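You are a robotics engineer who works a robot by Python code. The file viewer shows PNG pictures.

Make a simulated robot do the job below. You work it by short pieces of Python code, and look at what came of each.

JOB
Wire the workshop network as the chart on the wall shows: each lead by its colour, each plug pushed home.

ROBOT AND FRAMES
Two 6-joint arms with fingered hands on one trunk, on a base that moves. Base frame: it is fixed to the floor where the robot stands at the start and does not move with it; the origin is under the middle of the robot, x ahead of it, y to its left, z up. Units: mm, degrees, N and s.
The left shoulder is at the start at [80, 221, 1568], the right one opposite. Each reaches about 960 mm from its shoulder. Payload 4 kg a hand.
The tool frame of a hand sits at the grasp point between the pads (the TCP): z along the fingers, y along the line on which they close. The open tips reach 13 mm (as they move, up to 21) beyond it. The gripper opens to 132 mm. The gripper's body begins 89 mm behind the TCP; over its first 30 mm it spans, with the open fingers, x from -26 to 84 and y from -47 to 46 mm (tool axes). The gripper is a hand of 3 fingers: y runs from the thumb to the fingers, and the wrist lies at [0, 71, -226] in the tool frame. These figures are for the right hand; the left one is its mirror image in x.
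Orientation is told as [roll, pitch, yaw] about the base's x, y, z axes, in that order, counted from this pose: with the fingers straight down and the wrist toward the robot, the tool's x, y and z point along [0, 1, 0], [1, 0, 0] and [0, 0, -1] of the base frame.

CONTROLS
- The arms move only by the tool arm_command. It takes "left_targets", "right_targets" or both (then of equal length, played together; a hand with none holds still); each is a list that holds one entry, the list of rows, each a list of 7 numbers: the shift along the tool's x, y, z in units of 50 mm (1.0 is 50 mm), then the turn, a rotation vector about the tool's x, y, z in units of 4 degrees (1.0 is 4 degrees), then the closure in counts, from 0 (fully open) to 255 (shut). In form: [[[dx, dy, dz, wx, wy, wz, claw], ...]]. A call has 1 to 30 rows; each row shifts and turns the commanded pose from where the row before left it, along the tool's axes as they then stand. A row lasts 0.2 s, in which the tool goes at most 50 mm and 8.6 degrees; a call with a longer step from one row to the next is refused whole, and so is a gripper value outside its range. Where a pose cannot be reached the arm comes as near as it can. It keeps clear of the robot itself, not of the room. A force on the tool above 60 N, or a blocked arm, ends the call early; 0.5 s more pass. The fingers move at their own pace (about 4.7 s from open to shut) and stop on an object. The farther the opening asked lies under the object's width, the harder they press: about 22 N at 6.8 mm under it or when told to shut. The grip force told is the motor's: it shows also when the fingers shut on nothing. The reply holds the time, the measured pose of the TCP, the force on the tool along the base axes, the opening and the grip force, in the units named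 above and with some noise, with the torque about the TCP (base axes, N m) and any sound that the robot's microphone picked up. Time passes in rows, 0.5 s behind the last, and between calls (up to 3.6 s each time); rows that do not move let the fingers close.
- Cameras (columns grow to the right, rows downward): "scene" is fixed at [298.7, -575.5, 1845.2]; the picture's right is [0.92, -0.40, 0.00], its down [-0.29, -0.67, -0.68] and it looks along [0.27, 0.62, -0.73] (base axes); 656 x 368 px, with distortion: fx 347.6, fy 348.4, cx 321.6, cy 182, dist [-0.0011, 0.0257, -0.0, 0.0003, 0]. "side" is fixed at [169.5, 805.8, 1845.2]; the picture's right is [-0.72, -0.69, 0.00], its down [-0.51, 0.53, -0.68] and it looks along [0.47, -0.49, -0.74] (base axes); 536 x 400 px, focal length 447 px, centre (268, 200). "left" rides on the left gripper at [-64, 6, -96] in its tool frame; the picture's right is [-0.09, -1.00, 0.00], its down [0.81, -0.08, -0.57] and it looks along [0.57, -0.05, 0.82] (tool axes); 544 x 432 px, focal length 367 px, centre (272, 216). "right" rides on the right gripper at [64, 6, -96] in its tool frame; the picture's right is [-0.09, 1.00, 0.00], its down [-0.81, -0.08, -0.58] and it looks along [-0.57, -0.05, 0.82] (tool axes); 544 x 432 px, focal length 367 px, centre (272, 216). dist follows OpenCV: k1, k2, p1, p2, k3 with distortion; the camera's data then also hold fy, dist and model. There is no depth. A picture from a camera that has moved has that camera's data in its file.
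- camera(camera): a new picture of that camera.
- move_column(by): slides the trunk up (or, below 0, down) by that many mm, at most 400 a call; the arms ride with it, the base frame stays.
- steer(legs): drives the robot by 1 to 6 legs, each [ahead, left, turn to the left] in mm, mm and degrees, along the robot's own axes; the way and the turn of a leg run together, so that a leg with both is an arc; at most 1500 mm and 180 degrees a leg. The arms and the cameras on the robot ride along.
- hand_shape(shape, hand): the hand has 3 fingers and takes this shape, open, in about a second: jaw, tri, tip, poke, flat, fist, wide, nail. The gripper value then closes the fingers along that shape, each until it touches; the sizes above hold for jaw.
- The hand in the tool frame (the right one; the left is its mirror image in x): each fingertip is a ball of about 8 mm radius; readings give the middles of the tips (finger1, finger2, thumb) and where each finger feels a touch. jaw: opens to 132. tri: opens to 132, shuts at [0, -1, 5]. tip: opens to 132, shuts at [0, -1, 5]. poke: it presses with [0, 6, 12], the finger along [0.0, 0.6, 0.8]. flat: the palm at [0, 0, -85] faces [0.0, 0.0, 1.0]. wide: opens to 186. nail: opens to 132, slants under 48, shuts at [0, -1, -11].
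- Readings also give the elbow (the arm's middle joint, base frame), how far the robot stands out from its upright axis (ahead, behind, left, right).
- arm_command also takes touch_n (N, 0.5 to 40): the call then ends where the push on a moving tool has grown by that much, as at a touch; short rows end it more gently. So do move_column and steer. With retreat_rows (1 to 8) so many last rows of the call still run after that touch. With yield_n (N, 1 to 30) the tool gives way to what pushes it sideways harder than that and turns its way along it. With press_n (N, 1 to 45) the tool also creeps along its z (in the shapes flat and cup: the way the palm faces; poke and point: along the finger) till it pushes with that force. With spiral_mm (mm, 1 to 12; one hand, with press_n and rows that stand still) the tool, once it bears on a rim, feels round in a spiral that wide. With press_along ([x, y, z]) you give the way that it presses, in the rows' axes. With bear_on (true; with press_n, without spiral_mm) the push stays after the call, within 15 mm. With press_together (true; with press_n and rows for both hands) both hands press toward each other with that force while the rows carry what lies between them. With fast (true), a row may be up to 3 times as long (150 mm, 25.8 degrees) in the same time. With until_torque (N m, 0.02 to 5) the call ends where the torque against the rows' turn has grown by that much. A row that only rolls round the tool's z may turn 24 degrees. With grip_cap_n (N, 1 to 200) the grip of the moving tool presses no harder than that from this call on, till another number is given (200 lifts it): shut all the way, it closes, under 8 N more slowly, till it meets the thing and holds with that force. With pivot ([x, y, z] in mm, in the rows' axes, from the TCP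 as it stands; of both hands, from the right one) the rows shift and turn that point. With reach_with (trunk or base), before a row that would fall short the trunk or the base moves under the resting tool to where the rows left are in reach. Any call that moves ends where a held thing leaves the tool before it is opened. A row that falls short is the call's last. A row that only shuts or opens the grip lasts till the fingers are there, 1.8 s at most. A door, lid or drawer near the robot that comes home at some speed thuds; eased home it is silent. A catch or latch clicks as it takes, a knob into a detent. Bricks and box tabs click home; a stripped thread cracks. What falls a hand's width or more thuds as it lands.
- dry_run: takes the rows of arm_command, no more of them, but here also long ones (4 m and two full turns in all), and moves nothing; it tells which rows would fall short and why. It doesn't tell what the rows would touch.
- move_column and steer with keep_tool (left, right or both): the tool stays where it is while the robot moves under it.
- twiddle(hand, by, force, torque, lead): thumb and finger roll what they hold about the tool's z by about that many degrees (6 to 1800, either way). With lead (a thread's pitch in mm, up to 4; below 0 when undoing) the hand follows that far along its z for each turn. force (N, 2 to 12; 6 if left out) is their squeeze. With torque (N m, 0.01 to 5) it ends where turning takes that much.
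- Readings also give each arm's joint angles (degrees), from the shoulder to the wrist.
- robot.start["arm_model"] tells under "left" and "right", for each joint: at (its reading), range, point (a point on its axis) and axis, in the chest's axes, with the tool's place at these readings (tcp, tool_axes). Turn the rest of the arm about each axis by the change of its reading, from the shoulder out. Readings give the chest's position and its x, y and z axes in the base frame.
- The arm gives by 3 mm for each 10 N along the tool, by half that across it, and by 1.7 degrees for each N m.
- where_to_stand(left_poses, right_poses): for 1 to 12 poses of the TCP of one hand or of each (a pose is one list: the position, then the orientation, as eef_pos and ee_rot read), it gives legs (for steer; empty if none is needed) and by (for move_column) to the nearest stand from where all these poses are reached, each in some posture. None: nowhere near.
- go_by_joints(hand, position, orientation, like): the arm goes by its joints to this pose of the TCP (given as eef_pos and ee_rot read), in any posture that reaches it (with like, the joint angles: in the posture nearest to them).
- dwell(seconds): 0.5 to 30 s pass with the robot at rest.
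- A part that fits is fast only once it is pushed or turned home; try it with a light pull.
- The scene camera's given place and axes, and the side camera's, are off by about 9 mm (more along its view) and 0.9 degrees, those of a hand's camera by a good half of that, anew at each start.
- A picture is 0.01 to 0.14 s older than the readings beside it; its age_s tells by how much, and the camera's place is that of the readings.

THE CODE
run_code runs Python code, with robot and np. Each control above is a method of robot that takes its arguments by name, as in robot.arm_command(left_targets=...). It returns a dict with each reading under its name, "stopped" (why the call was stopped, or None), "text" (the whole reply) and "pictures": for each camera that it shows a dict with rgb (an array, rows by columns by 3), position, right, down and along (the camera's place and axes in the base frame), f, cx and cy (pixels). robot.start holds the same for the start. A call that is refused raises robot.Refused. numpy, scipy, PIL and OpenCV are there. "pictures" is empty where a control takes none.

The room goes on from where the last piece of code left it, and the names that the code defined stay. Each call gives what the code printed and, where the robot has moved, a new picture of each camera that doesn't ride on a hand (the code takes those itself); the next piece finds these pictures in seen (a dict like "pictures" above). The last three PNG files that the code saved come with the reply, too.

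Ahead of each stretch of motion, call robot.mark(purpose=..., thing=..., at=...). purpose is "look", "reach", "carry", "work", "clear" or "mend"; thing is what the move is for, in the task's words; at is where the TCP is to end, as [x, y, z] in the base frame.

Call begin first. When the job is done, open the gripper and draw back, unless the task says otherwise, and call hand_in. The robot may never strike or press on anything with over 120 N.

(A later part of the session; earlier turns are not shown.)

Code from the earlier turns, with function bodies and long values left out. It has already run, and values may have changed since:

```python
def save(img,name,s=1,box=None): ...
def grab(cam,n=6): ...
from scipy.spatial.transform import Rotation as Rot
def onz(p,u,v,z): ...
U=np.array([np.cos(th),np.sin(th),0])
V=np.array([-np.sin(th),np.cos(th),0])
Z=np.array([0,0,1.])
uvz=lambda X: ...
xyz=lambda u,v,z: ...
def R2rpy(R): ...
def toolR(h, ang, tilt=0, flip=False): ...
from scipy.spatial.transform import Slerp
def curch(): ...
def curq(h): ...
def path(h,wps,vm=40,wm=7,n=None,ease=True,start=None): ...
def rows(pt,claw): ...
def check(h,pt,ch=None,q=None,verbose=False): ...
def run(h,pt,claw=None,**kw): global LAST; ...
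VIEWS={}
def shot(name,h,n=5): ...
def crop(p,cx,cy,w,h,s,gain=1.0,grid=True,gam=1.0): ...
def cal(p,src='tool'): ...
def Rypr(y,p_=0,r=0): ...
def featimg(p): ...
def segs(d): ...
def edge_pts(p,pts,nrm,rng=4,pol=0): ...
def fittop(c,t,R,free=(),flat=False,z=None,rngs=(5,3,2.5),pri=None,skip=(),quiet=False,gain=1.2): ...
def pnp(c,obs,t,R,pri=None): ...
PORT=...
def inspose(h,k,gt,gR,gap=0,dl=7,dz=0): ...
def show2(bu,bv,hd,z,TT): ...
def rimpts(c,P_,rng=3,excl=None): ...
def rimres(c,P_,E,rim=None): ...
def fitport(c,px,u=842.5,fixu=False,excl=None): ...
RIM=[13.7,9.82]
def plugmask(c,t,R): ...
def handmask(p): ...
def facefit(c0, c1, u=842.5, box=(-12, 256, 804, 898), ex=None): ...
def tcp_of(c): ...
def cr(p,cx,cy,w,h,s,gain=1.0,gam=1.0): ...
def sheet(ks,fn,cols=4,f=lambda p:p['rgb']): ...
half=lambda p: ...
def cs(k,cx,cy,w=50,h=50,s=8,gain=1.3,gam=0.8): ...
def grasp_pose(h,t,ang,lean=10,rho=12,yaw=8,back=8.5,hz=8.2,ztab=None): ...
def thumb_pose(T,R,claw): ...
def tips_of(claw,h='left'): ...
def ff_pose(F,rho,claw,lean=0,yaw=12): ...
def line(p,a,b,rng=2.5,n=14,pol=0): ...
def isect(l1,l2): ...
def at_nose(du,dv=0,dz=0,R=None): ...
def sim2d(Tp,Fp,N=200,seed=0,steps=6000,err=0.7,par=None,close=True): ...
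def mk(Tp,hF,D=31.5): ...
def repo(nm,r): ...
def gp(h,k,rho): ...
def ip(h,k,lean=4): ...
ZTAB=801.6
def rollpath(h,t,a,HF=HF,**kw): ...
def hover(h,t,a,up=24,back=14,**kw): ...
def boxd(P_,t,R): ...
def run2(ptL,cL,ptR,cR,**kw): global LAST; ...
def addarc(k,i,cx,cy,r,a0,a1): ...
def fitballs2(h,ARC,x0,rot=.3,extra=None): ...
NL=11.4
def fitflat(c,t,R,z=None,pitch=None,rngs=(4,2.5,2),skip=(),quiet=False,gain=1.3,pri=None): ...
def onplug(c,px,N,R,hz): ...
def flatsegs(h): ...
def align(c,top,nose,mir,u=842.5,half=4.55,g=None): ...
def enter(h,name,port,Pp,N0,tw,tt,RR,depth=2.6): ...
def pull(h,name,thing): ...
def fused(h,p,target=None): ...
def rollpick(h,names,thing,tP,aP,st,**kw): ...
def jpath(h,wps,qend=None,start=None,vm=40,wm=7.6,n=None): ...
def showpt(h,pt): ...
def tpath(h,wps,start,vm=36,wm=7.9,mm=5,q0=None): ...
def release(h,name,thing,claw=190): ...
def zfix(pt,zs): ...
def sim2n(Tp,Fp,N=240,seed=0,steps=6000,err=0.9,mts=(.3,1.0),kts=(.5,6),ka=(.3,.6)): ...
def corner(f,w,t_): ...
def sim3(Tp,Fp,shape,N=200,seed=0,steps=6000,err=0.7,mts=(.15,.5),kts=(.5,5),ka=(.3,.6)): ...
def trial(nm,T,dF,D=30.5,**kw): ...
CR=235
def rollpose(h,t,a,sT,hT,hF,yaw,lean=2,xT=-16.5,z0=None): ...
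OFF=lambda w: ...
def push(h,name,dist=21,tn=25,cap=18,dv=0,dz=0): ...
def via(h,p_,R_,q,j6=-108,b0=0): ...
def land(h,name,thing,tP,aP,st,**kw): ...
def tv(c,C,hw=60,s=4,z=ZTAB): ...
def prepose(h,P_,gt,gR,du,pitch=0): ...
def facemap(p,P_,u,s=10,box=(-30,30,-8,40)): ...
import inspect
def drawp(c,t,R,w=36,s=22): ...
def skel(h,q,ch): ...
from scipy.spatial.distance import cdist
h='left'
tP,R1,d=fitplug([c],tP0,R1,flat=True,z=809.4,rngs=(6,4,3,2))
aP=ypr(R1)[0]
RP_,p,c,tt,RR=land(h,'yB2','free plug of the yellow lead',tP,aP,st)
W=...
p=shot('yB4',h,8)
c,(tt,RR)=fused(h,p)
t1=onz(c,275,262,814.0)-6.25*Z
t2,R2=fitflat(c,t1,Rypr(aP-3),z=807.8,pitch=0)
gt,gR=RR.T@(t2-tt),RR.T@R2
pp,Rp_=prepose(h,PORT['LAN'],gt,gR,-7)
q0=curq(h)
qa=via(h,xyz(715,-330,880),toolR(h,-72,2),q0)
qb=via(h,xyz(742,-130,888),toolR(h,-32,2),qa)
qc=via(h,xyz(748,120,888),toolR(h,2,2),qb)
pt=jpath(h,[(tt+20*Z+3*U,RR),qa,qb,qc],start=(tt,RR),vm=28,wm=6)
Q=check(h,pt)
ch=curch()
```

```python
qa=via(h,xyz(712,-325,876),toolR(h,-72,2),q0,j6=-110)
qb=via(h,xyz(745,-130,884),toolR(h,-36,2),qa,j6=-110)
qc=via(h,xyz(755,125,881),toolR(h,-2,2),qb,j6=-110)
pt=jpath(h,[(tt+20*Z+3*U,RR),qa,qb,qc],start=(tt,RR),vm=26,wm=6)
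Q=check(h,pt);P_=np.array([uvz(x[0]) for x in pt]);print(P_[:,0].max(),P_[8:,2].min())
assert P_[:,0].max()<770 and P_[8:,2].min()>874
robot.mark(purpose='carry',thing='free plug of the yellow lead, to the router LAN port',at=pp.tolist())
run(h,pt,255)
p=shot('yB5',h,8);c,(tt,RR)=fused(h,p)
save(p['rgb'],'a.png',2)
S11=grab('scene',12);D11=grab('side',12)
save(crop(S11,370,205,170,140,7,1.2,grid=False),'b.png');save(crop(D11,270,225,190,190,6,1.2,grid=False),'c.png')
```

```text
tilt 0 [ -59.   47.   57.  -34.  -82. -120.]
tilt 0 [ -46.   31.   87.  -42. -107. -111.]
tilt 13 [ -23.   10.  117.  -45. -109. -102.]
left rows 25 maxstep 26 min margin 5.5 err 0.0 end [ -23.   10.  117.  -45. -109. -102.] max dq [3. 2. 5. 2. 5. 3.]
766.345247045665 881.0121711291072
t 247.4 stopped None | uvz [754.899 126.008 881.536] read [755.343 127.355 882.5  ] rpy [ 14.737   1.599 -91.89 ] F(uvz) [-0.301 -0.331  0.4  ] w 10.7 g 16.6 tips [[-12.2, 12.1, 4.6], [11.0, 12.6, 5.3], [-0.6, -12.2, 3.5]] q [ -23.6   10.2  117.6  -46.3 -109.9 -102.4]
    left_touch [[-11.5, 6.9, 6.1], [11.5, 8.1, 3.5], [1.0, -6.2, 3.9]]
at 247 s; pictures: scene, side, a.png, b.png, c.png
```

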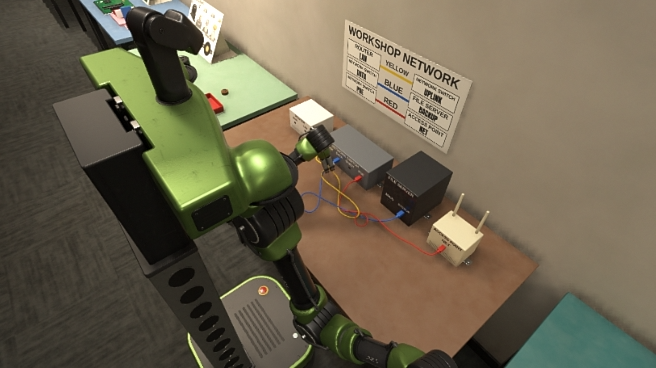

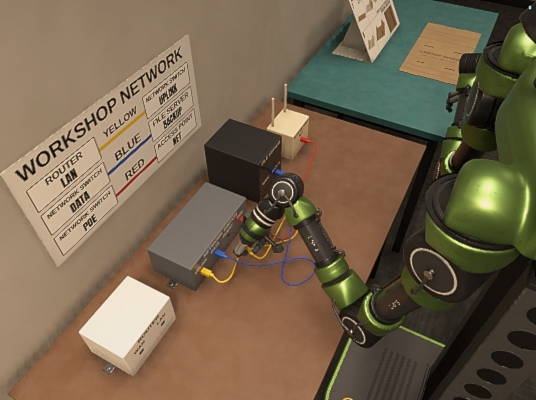

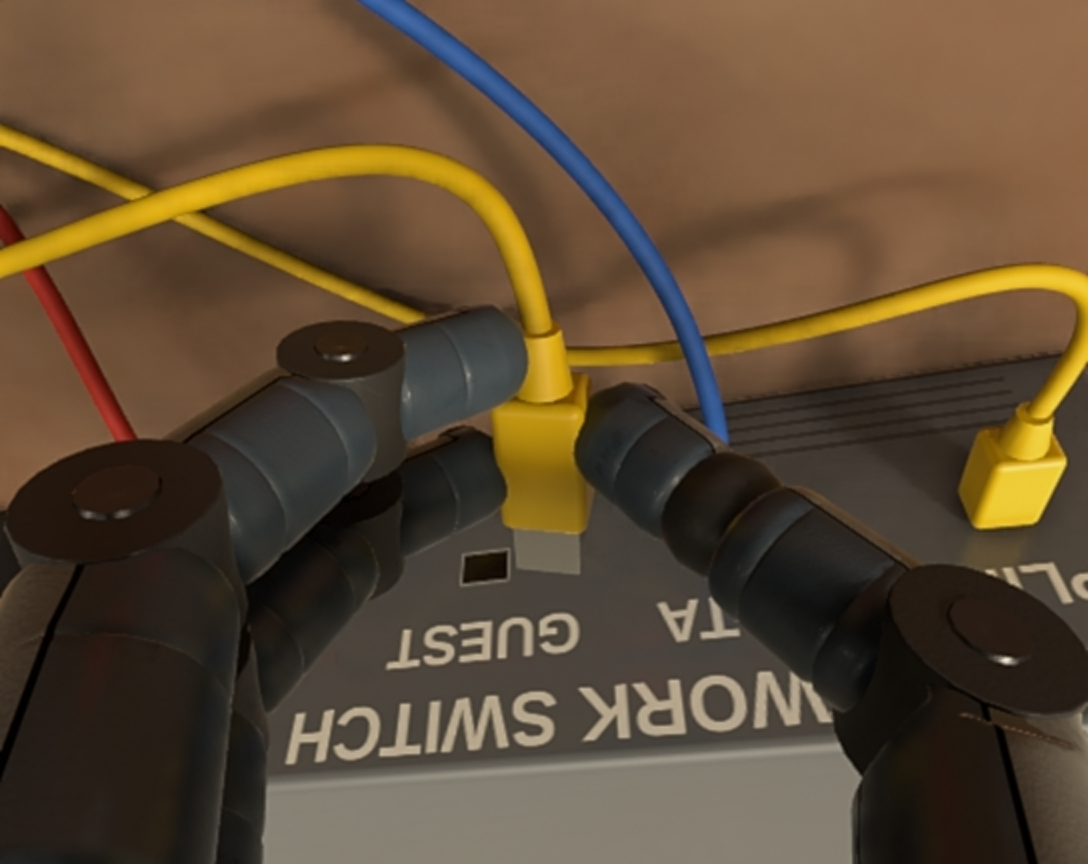

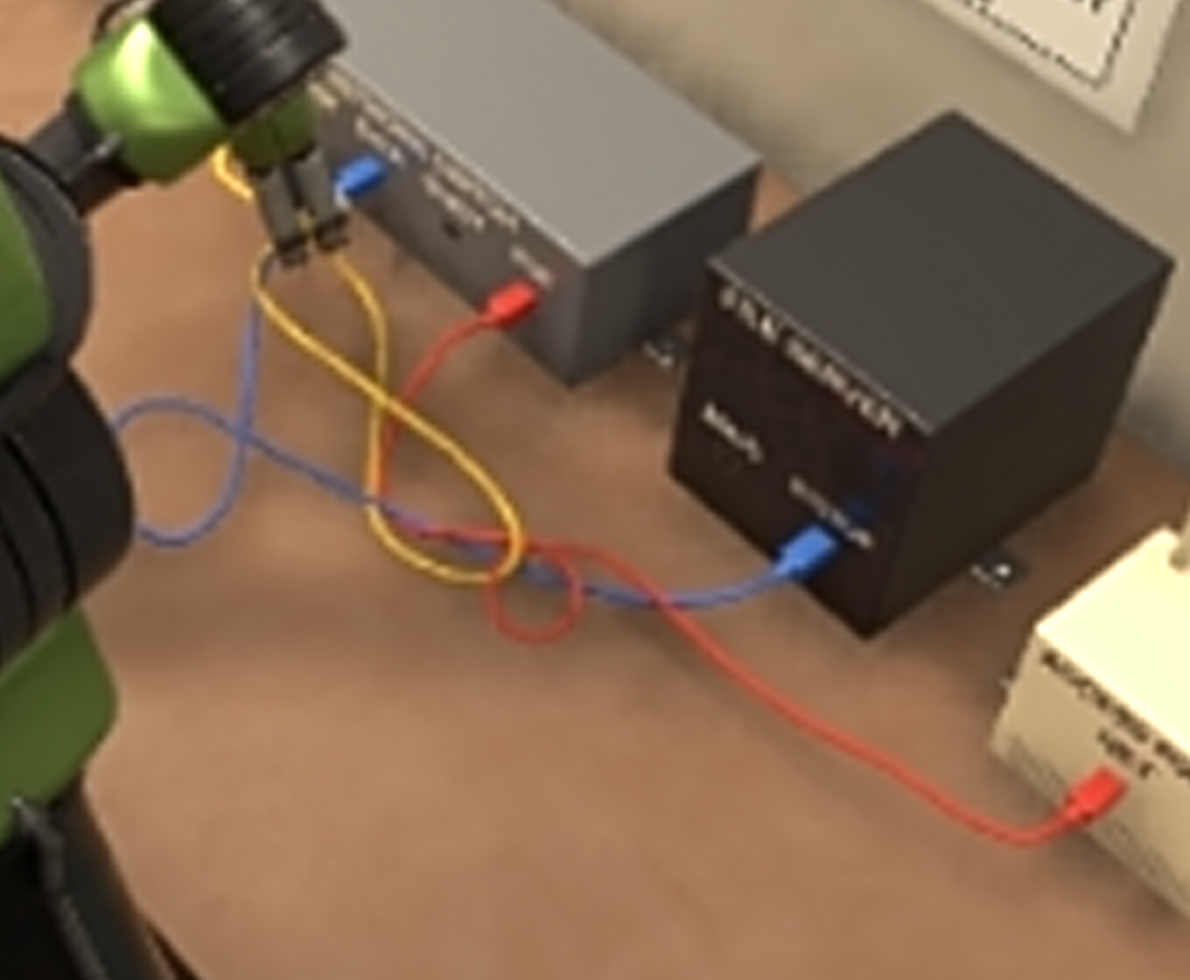

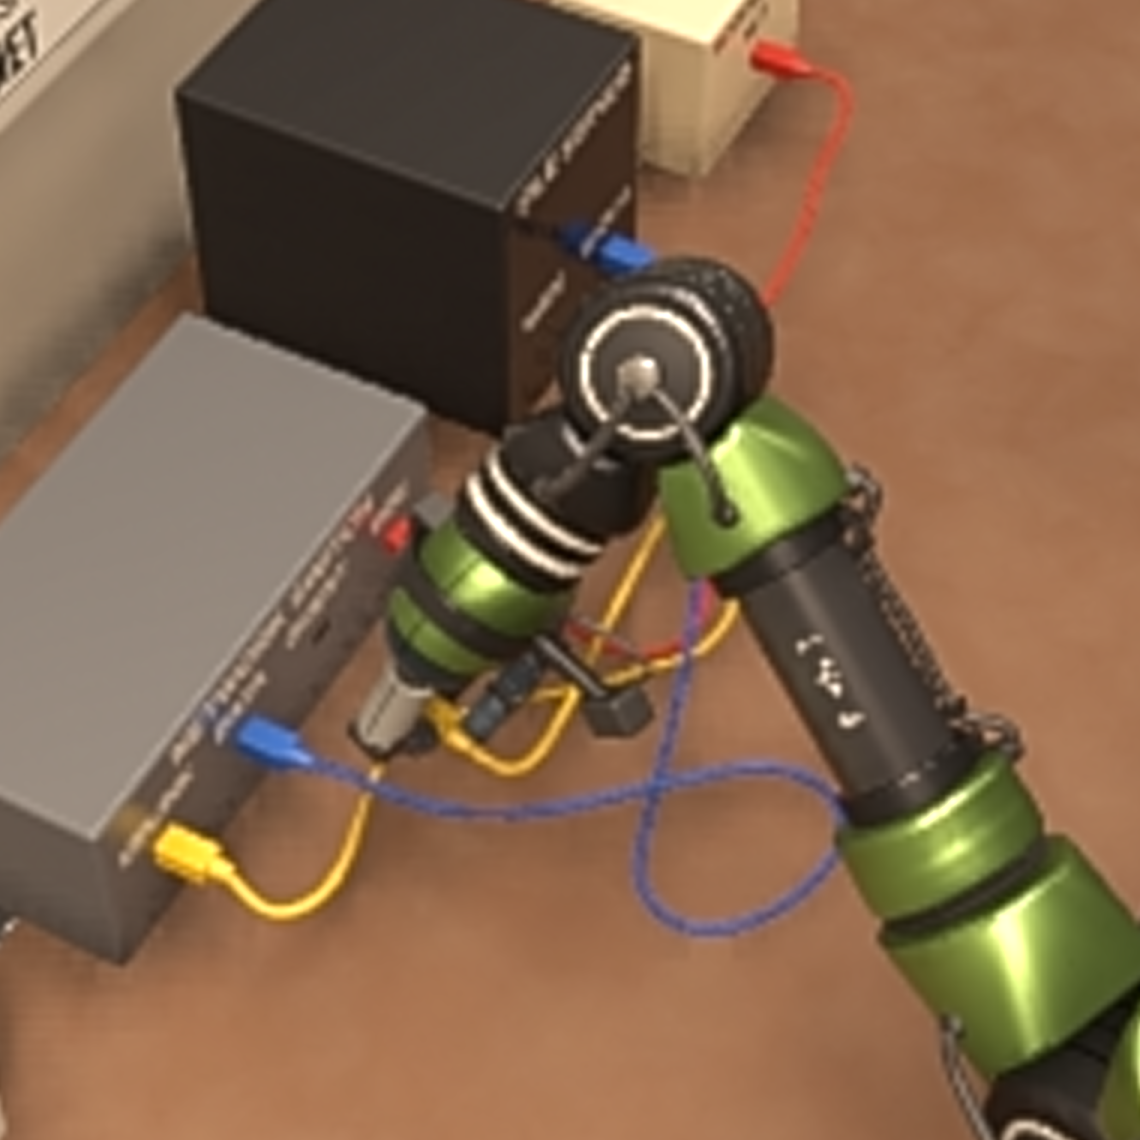

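```python
gt0,gR0=gt.copy(),gR.copy()
def prif(t_,R_,tt=tt,RR=RR): 
    g=RR.T@(t_-tt);G=RR.T@R_
    return np.r_[np.full(9,(g[2]-8.2)/.6),np.full(9,(np.degrees(G[2,0])-1.0)/1.5)]
t2,R2=fitflat(c,tt+RR@gt,RR@gR,pri=prif,gain=1.8)
g1,G1=RR.T@(t2-tt),RR.T@R2;print(g1,G1);im0=fitflat.im
for k in ('l41','l42','l43','l44'):
    v=VIEWS[k];t_,R_=v['tool'];print(k,uvz(t_),R2rpy(R_))
v=VIEWS['l41'];t_,R_=v['tool'];t3,R3=fitflat(cal(v),t_+R_@(gt+[-.5,-2,0]),R_@gR,pri=lambda a,b:prif(a,b,t_,R_));print(R_.T@(t3-t_),R_.T@R3)
save(np.hstack([im0,fitflat.im]),'a.png')
for g_,G_ in ((gt0,gR0),(g1,G1),(R_.T@(t3-t_),R_.T@R3)):
    a_,b_=prepose(h,PORT['LAN'],g_,G_,-7);print(uvz(a_),R2rpy(b_))
save(np.hstack([crop(VIEWS[k],278,235,110,150,5,1.8,gam=.75) for k in ('l42','l43','l44')]),'b.png')
```

```text
plug uvz [776.692 122.03  879.513] ypr [  5.32  -15.087   9.21 ] res 0.11 sd [0.231 0.051 0.139 0.698 0.267 0.286]
[20.594 -2.013  8.067] [[ 0.992 -0.127  0.017]
 [-0.128 -0.978  0.164]
 [-0.005 -0.165 -0.986]]
l41 [750.128 232.231 816.48 ] [  0.141  -0.835 -77.448]
l42 [806.162 223.264 853.838] [  0.601  -8.51  -84.95 ]
l43 [816.167 223.136 857.05 ] [  0.707  -9.122 -84.896]
l44 [820.646 223.008 857.443] [  0.235  -9.247 -84.851]
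plug uvz [769.157 234.876 808.359] ypr [22.604 -0.847  5.796] res 0.20 sd [0.182 0.078 0.195 0.858 0.383 0.134]
[18.835 -3.804  8.113] [[ 0.985 -0.175  0.006]
 [-0.174 -0.978  0.116]
 [-0.015 -0.116 -0.993]]
[803.002 393.36  858.566] [ -0.243  -6.026 -81.02 ]
[803.456 393.986 857.344] [  0.966  -9.46  -81.779]
[805.013 392.512 857.795] [  0.322  -6.69  -84.407]
at 247 s; pictures: a.png, b.png
```

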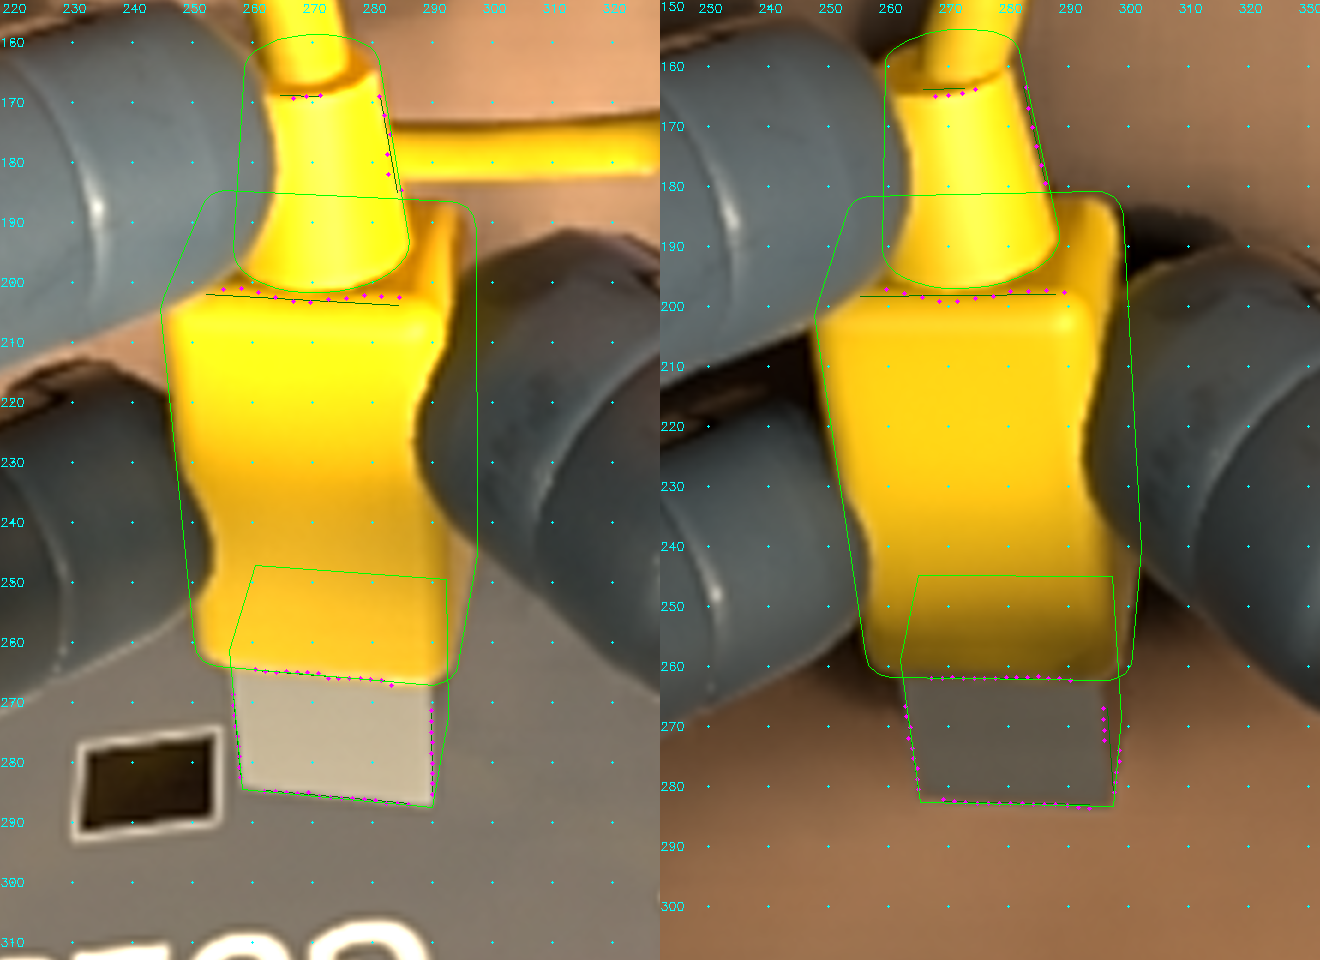

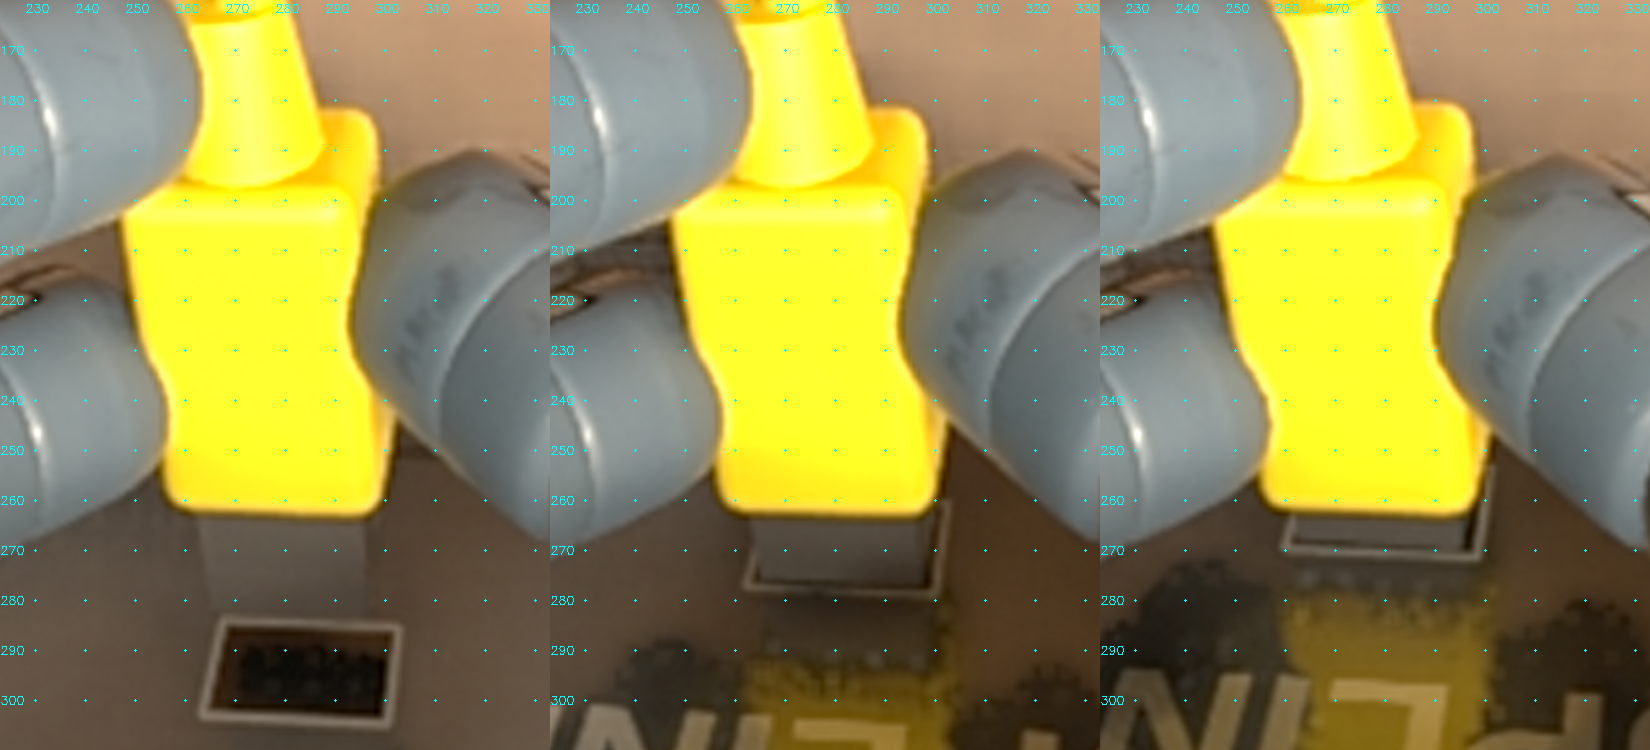

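```python
gt,gR=g1,G1
pp,Rp_=prepose(h,PORT['LAN'],gt,gR,-7)
qd=via(h,xyz(762,295,872),Rp_,curq(h),j6=-110)
pt=jpath(h,[qd],start=(tt,RR),vm=20,wm=5)
Q=check(h,pt);showpt(h,pt);P_=np.array([uvz(x[0]) for x in pt])
assert P_[:,0].max()<772 and P_[:,2].min()>870
run(h,pt+pt[-1:]*2,255)
p=shot('yB6',h,8);c,(tt,RR)=fused(h,p)
save(p['rgb'],'a.png',2)
S11=grab('scene',12);D11=grab('side',12)
save(crop(S11,370,200,170,140,7,1.2,grid=False),'b.png');save(crop(D11,260,225,190,190,6,1.2,grid=False),'c.png')
```

```text
tilt 7 [   4.   13.  114.  -32. -110. -115.]
left rows 11 maxstep 19 min margin 5.2 err 0.0 end [   4.   13.  114.  -32. -110. -115.] max dq [3. 0. 0. 2. 0. 1.]
[755. 127. 882.] [ 15.   2. -92.] low 67.0
[757. 133. 881.] [ 14.   1. -92.] low 66.0
[759. 146. 880.] [ 14.   1. -91.] low 65.0
[762. 164. 879.] [ 13.  -0. -90.] low 64.0
[765. 183. 877.] [ 12.  -1. -89.] low 62.0
[766. 201. 876.] [ 11.  -2. -88.] low 60.0
[767. 220. 875.] [ 10.  -3. -87.] low 59.0
[767. 238. 874.] [ 10.  -4. -86.] low 57.0
[766. 257. 873.] [  9.  -5. -85.] low 56.0
[765. 275. 873.] [  8.  -6. -84.] low 55.0
[763. 289. 872.] [  8.  -7. -83.] low 54.0
[762. 295. 872.] [  8.  -8. -83.] low 54.0
t 250.6 stopped None | uvz [762.017 293.922 870.43 ] read [760.931 294.686 870.3  ] rpy [  8.016  -7.636 -82.879] F(uvz) [ 0.674 -0.189 -0.5  ] w 10.7 g 16.7 tips [[-12.2, 12.1, 4.6], [11.0, 12.6, 5.3], [-0.6, -12.2, 3.5]] q [   4.    12.5  115.   -32.  -109.6 -114.9]
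    left_mean force [-0.16, -0.07, 0.27]
    left_touch [[-10.7, 7.0, 6.1], [11.6, 7.7, 3.5], [1.3, -6.3, 3.3]]
    right_mean force [-0.03, -0.03, -0.13]
at 251 s; pictures: scene, side, a.png, b.png, c.png
```

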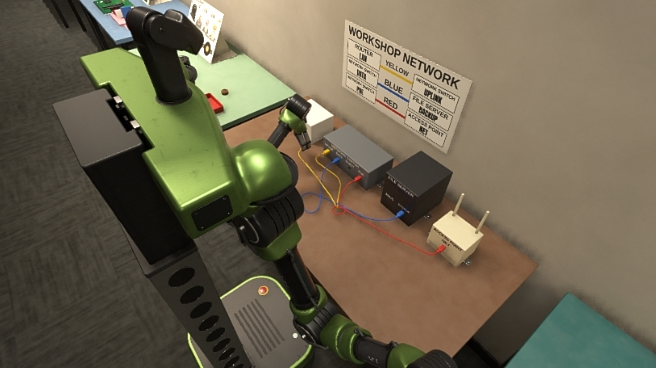

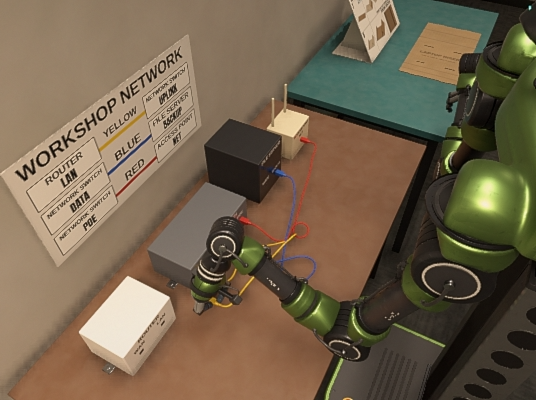

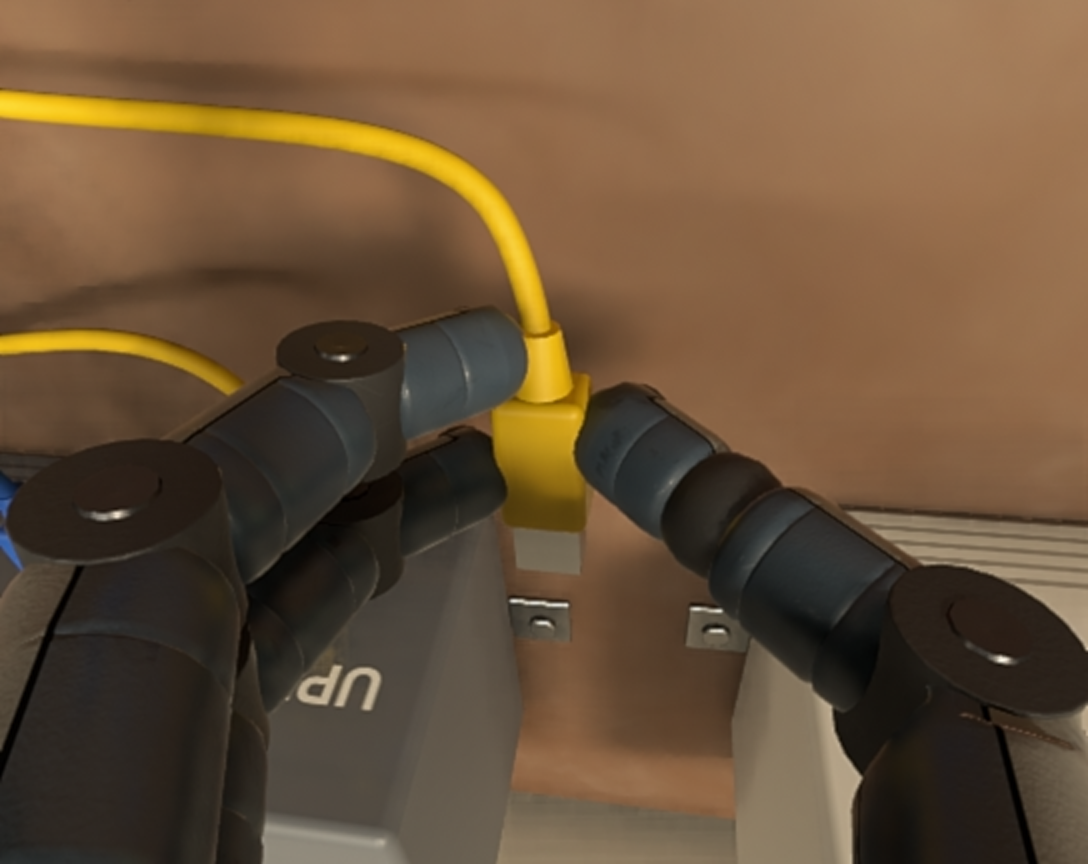

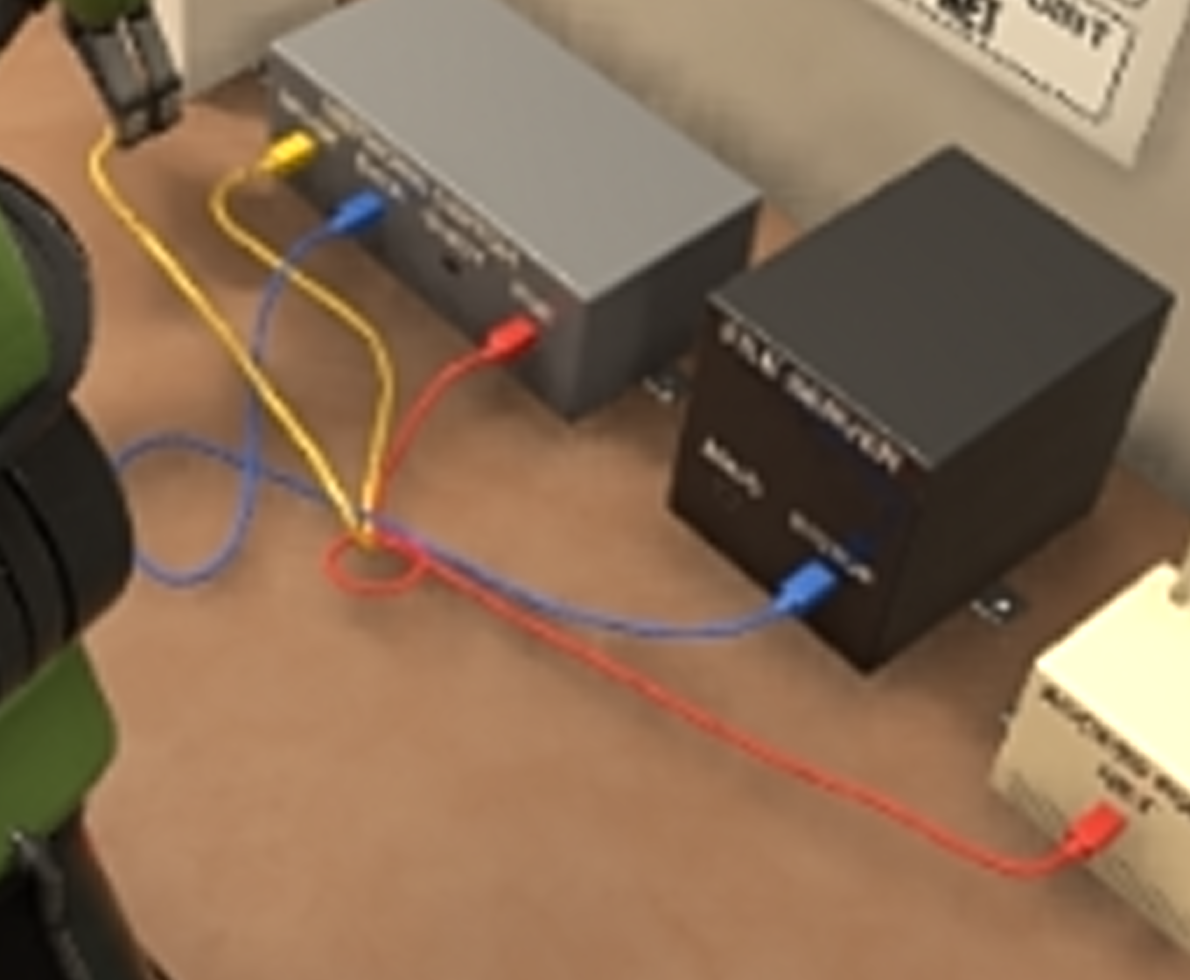

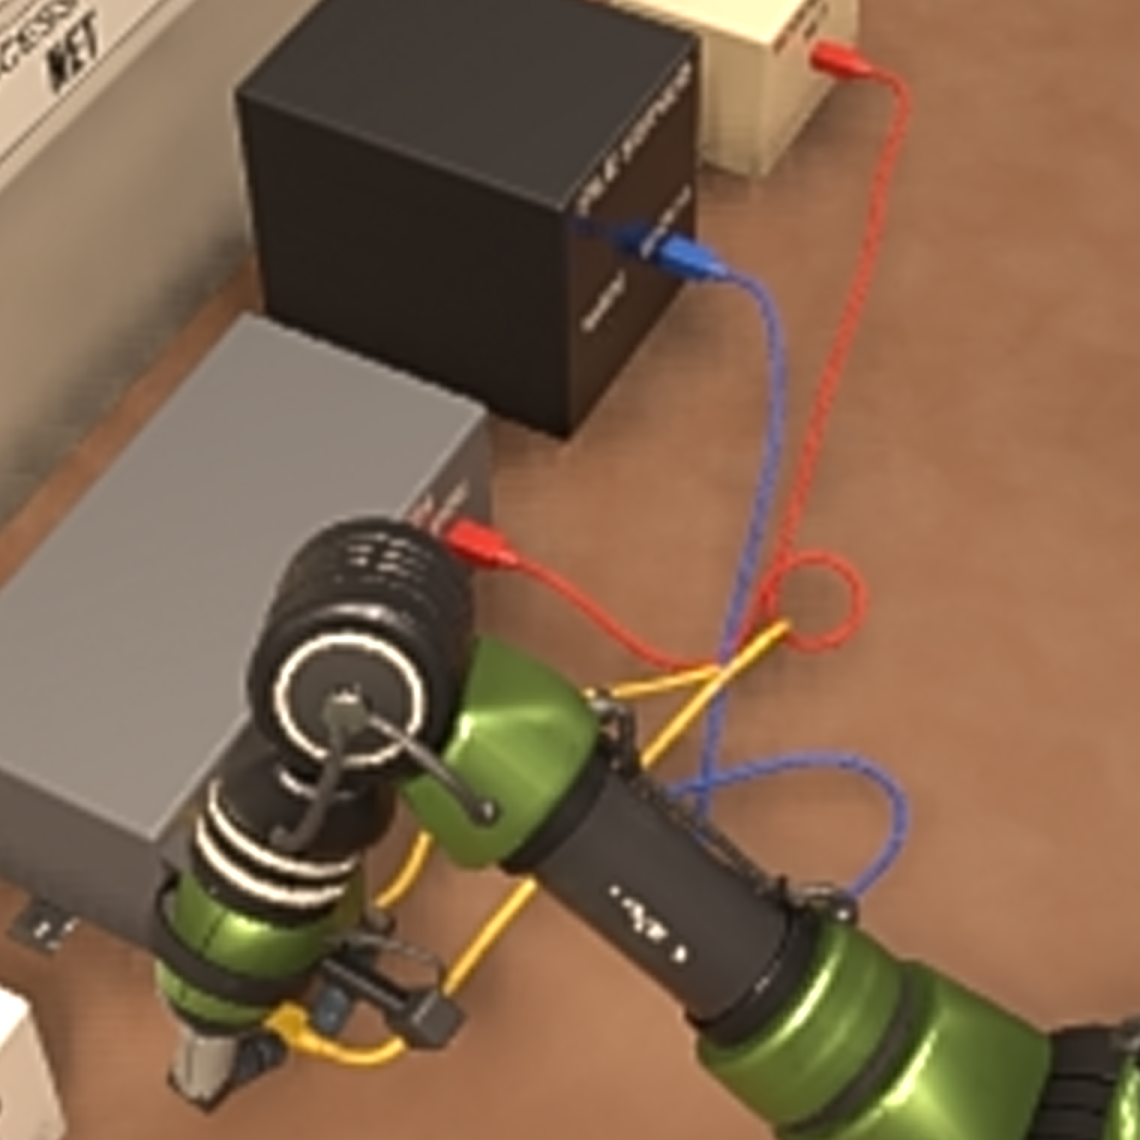

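```python
mid=(pp-19*U-12*V+2*Z,Slerp([0,1],Rot.from_matrix([RR,Rp_]))(.85).as_matrix())
pt=path(h,[mid,(pp,Rp_)],n=24,start=(tt,RR))
Q=check(h,pt)
run(h,pt+pt[-1:]*2,255,touch_n=4)
p=shot('yB7',h,10);c,(tt,RR)=fused(h,p)
save(p['rgb'],'a.png',2)
save(crop(p,278,285,80,80,13,1.5,gam=.8),'b.png')
S11=grab('scene',12);D11=grab('side',12)
save(np.hstack([crop(S11,370,200,170,140,6,1.2,grid=False),crop(D11,270,215,140,168,5,1.2,grid=False)]),'c.png')
```

```text
left rows 24 maxstep 6 min margin 5.9 err 0.0 end [  15.   24.   95.  -29. -104. -123.] max dq [1. 1. 2. 0. 0. 1.]
t 256.2 stopped None | uvz [804.236 393.458 857.298] read [803.11  395.223 856.4  ] rpy [  0.995  -9.85  -81.408] F(uvz) [-0.532 -0.785 -0.1  ] w 10.7 g 15.9 tips [[-12.1, 13.8, 4.9], [11.0, 12.6, 5.3], [-0.6, -12.2, 3.5]] q [  15.5   23.8   96.2  -28.1 -104.7 -123.1]
    left_mean force [0.08, -0.73, -0.34]
    left_touch [[-10.7, 6.9, 5.7], [10.5, 8.2, 3.6], [1.4, -5.4, 4.8]]
    right_mean force [-0.13, -0.01, 0.09]
at 256 s; pictures: scene, side, a.png, b.png, c.png
```

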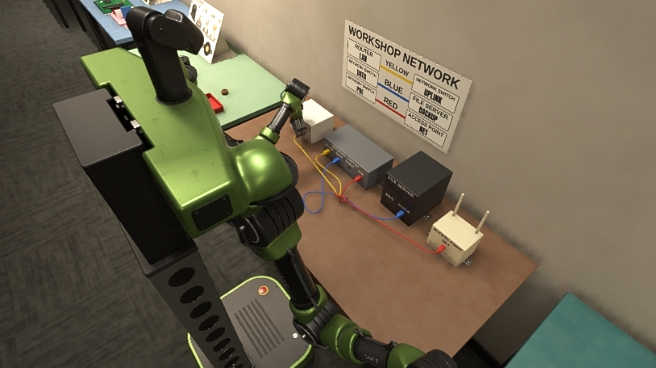

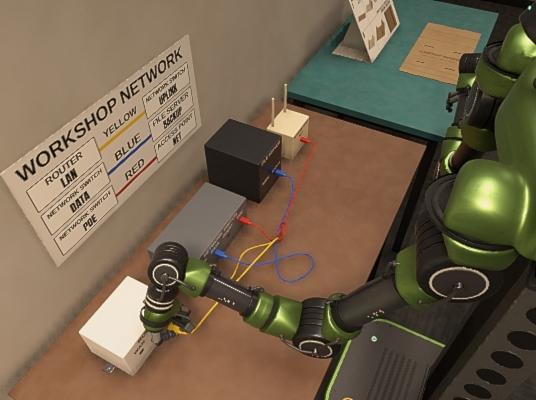

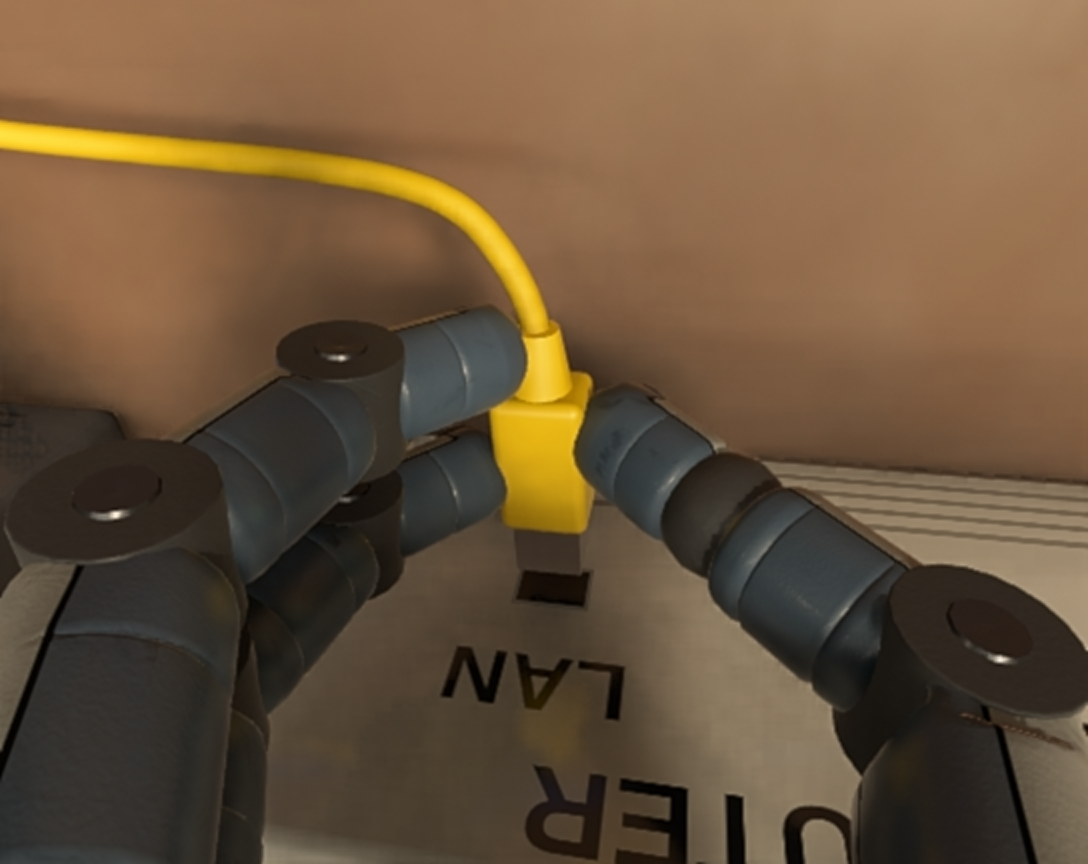

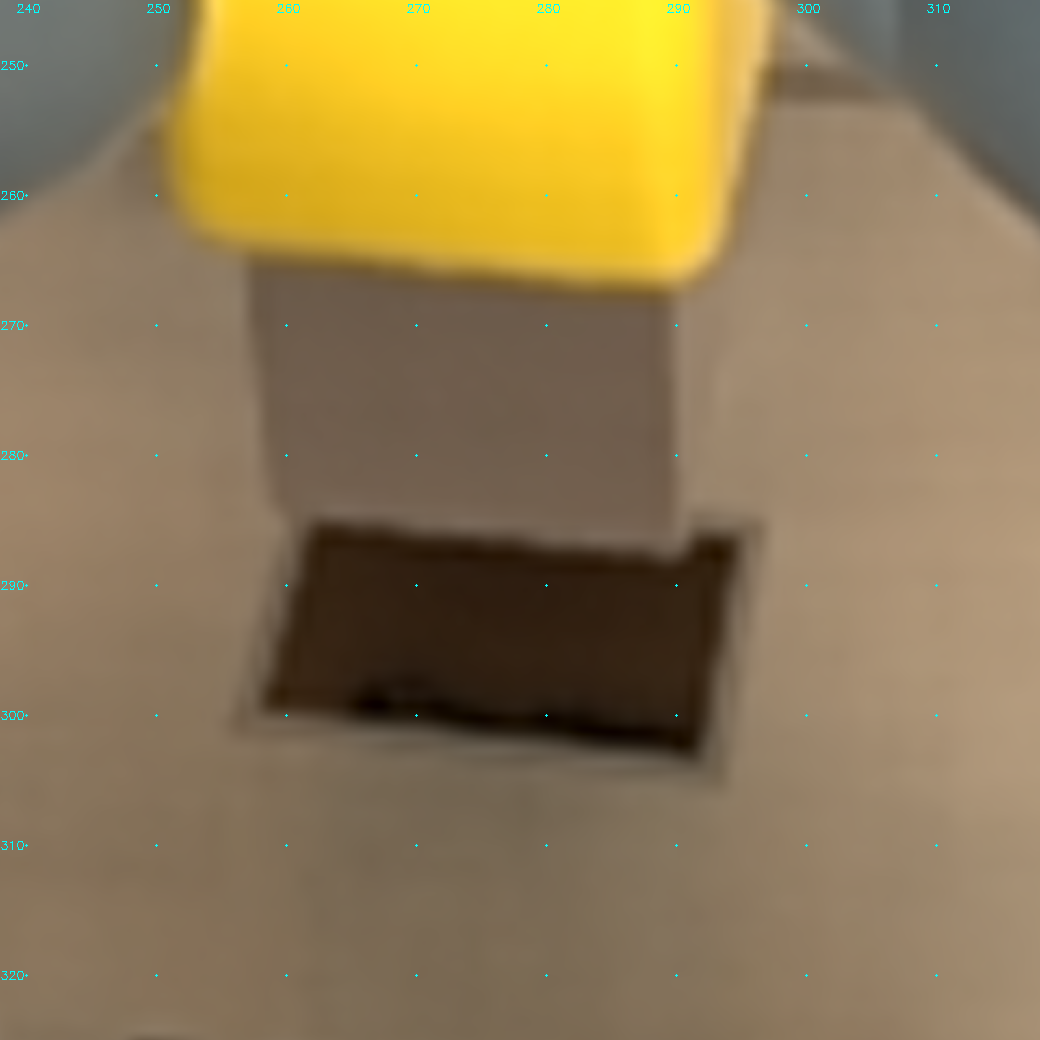

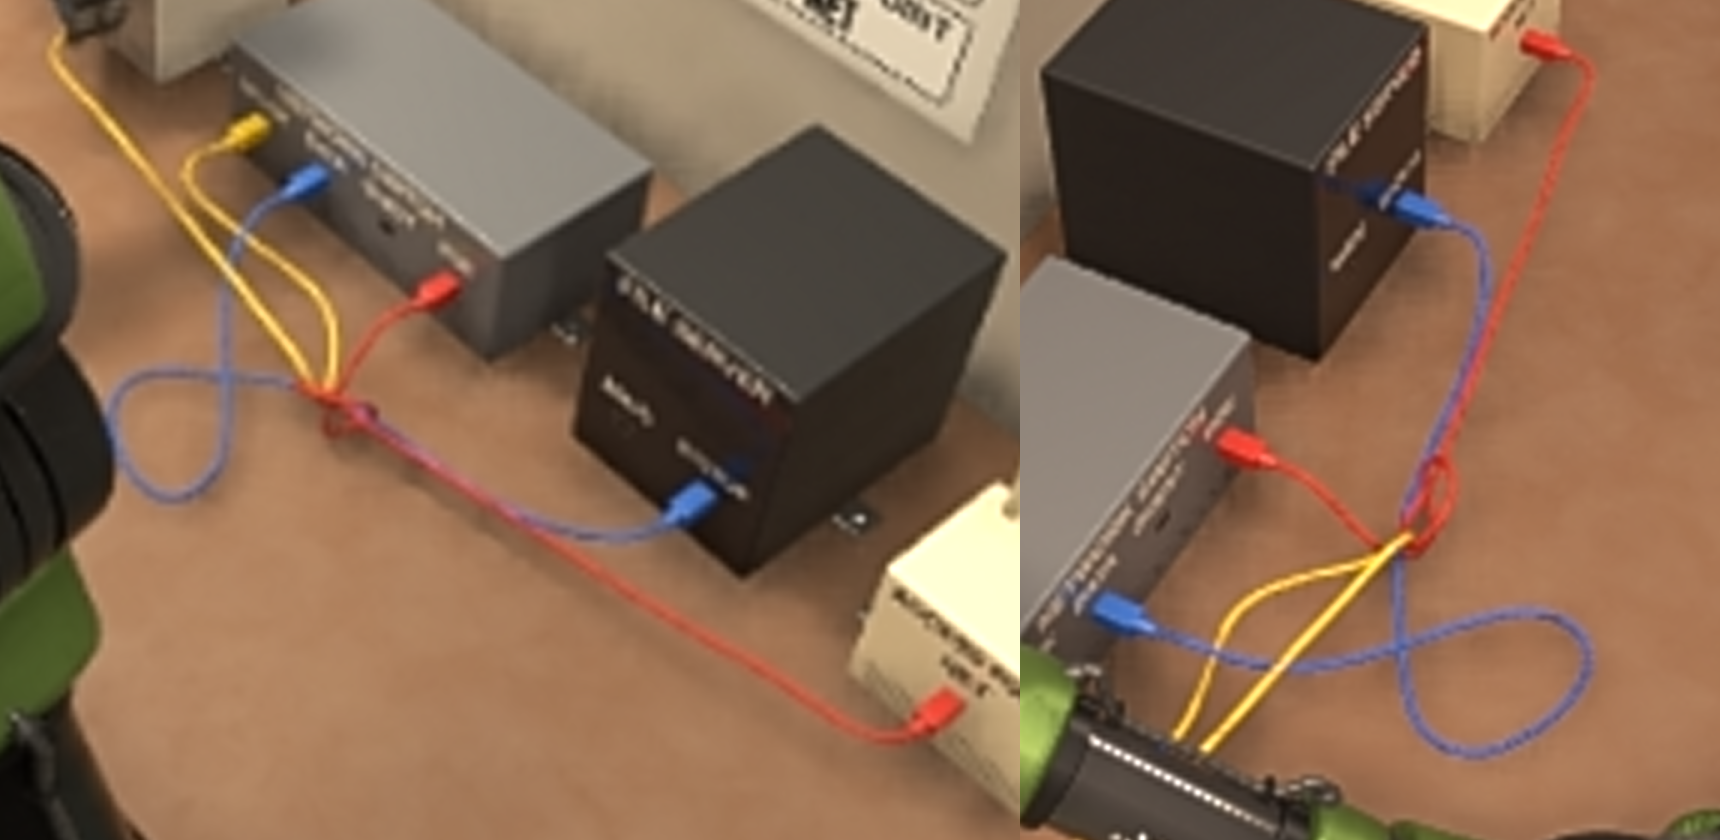

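```python
Lt=line(p,(260.5,300.0),(289.5,303.4),2);Ll=line(p,(261.2,287),(258.4,298),2,8);Lr=line(p,(294.9,288),(292.2,301.5),2,8)
top=[isect(Lt,Ll),isect(Lt,Lr)]
Nf=line(p,(264,285.2),(288,287.7),2);Nl=line(p,(257,267),(258.6,282),2,10);Nr=line(p,(289.8,270),(290.2,284),2,10)
nose=[isect(Nf,Nl),isect(Nf,Nr)];print(top,nose)
im=crop(p,277,294,50,34,24,5.0,gam=.9);save(im,'a.png')
g_=p['f32'].mean(2)
print(np.round(g_[290:306,262:292:2]).astype(int))
N_=tt+RR@(gt+NL*gR[:,0]);print('nose by grip',uvz(N_))
for mir in ((277,298.5),(277,299.2),(277,300)):
    Pp,N0,tw,tw0=align(c,top,nose,mir,u=842.3)
# scale check on the first yellow plug
v=VIEWS['l42'];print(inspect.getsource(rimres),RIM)
```

```text
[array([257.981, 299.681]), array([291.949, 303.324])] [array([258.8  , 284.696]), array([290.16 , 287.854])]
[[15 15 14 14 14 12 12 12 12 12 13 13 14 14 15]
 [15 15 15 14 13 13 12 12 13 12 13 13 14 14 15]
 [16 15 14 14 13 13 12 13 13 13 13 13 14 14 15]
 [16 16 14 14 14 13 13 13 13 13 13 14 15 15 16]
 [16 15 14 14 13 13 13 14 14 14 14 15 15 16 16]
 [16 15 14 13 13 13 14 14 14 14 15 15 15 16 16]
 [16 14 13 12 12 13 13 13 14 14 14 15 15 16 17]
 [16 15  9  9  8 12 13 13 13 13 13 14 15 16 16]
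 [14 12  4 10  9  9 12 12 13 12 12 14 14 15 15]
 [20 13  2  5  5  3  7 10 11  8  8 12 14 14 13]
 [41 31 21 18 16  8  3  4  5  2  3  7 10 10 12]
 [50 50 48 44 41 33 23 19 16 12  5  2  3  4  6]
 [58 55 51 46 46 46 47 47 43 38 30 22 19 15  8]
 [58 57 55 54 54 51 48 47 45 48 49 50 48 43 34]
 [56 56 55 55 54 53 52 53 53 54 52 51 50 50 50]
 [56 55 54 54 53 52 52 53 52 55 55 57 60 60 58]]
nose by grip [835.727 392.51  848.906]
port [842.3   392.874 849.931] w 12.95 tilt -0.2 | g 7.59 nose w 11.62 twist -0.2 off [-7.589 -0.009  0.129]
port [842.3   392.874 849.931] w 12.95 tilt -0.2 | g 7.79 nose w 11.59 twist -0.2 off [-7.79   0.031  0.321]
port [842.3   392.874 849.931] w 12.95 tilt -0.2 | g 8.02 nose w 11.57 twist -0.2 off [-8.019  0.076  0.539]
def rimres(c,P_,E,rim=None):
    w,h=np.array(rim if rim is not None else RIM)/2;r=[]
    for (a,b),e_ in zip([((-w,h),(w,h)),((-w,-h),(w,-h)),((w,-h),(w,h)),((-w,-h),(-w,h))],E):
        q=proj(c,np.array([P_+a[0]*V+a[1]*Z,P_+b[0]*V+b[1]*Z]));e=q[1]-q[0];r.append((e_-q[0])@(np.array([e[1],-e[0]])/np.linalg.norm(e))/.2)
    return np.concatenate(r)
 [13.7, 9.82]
at 256 s; pictures: a.png
```

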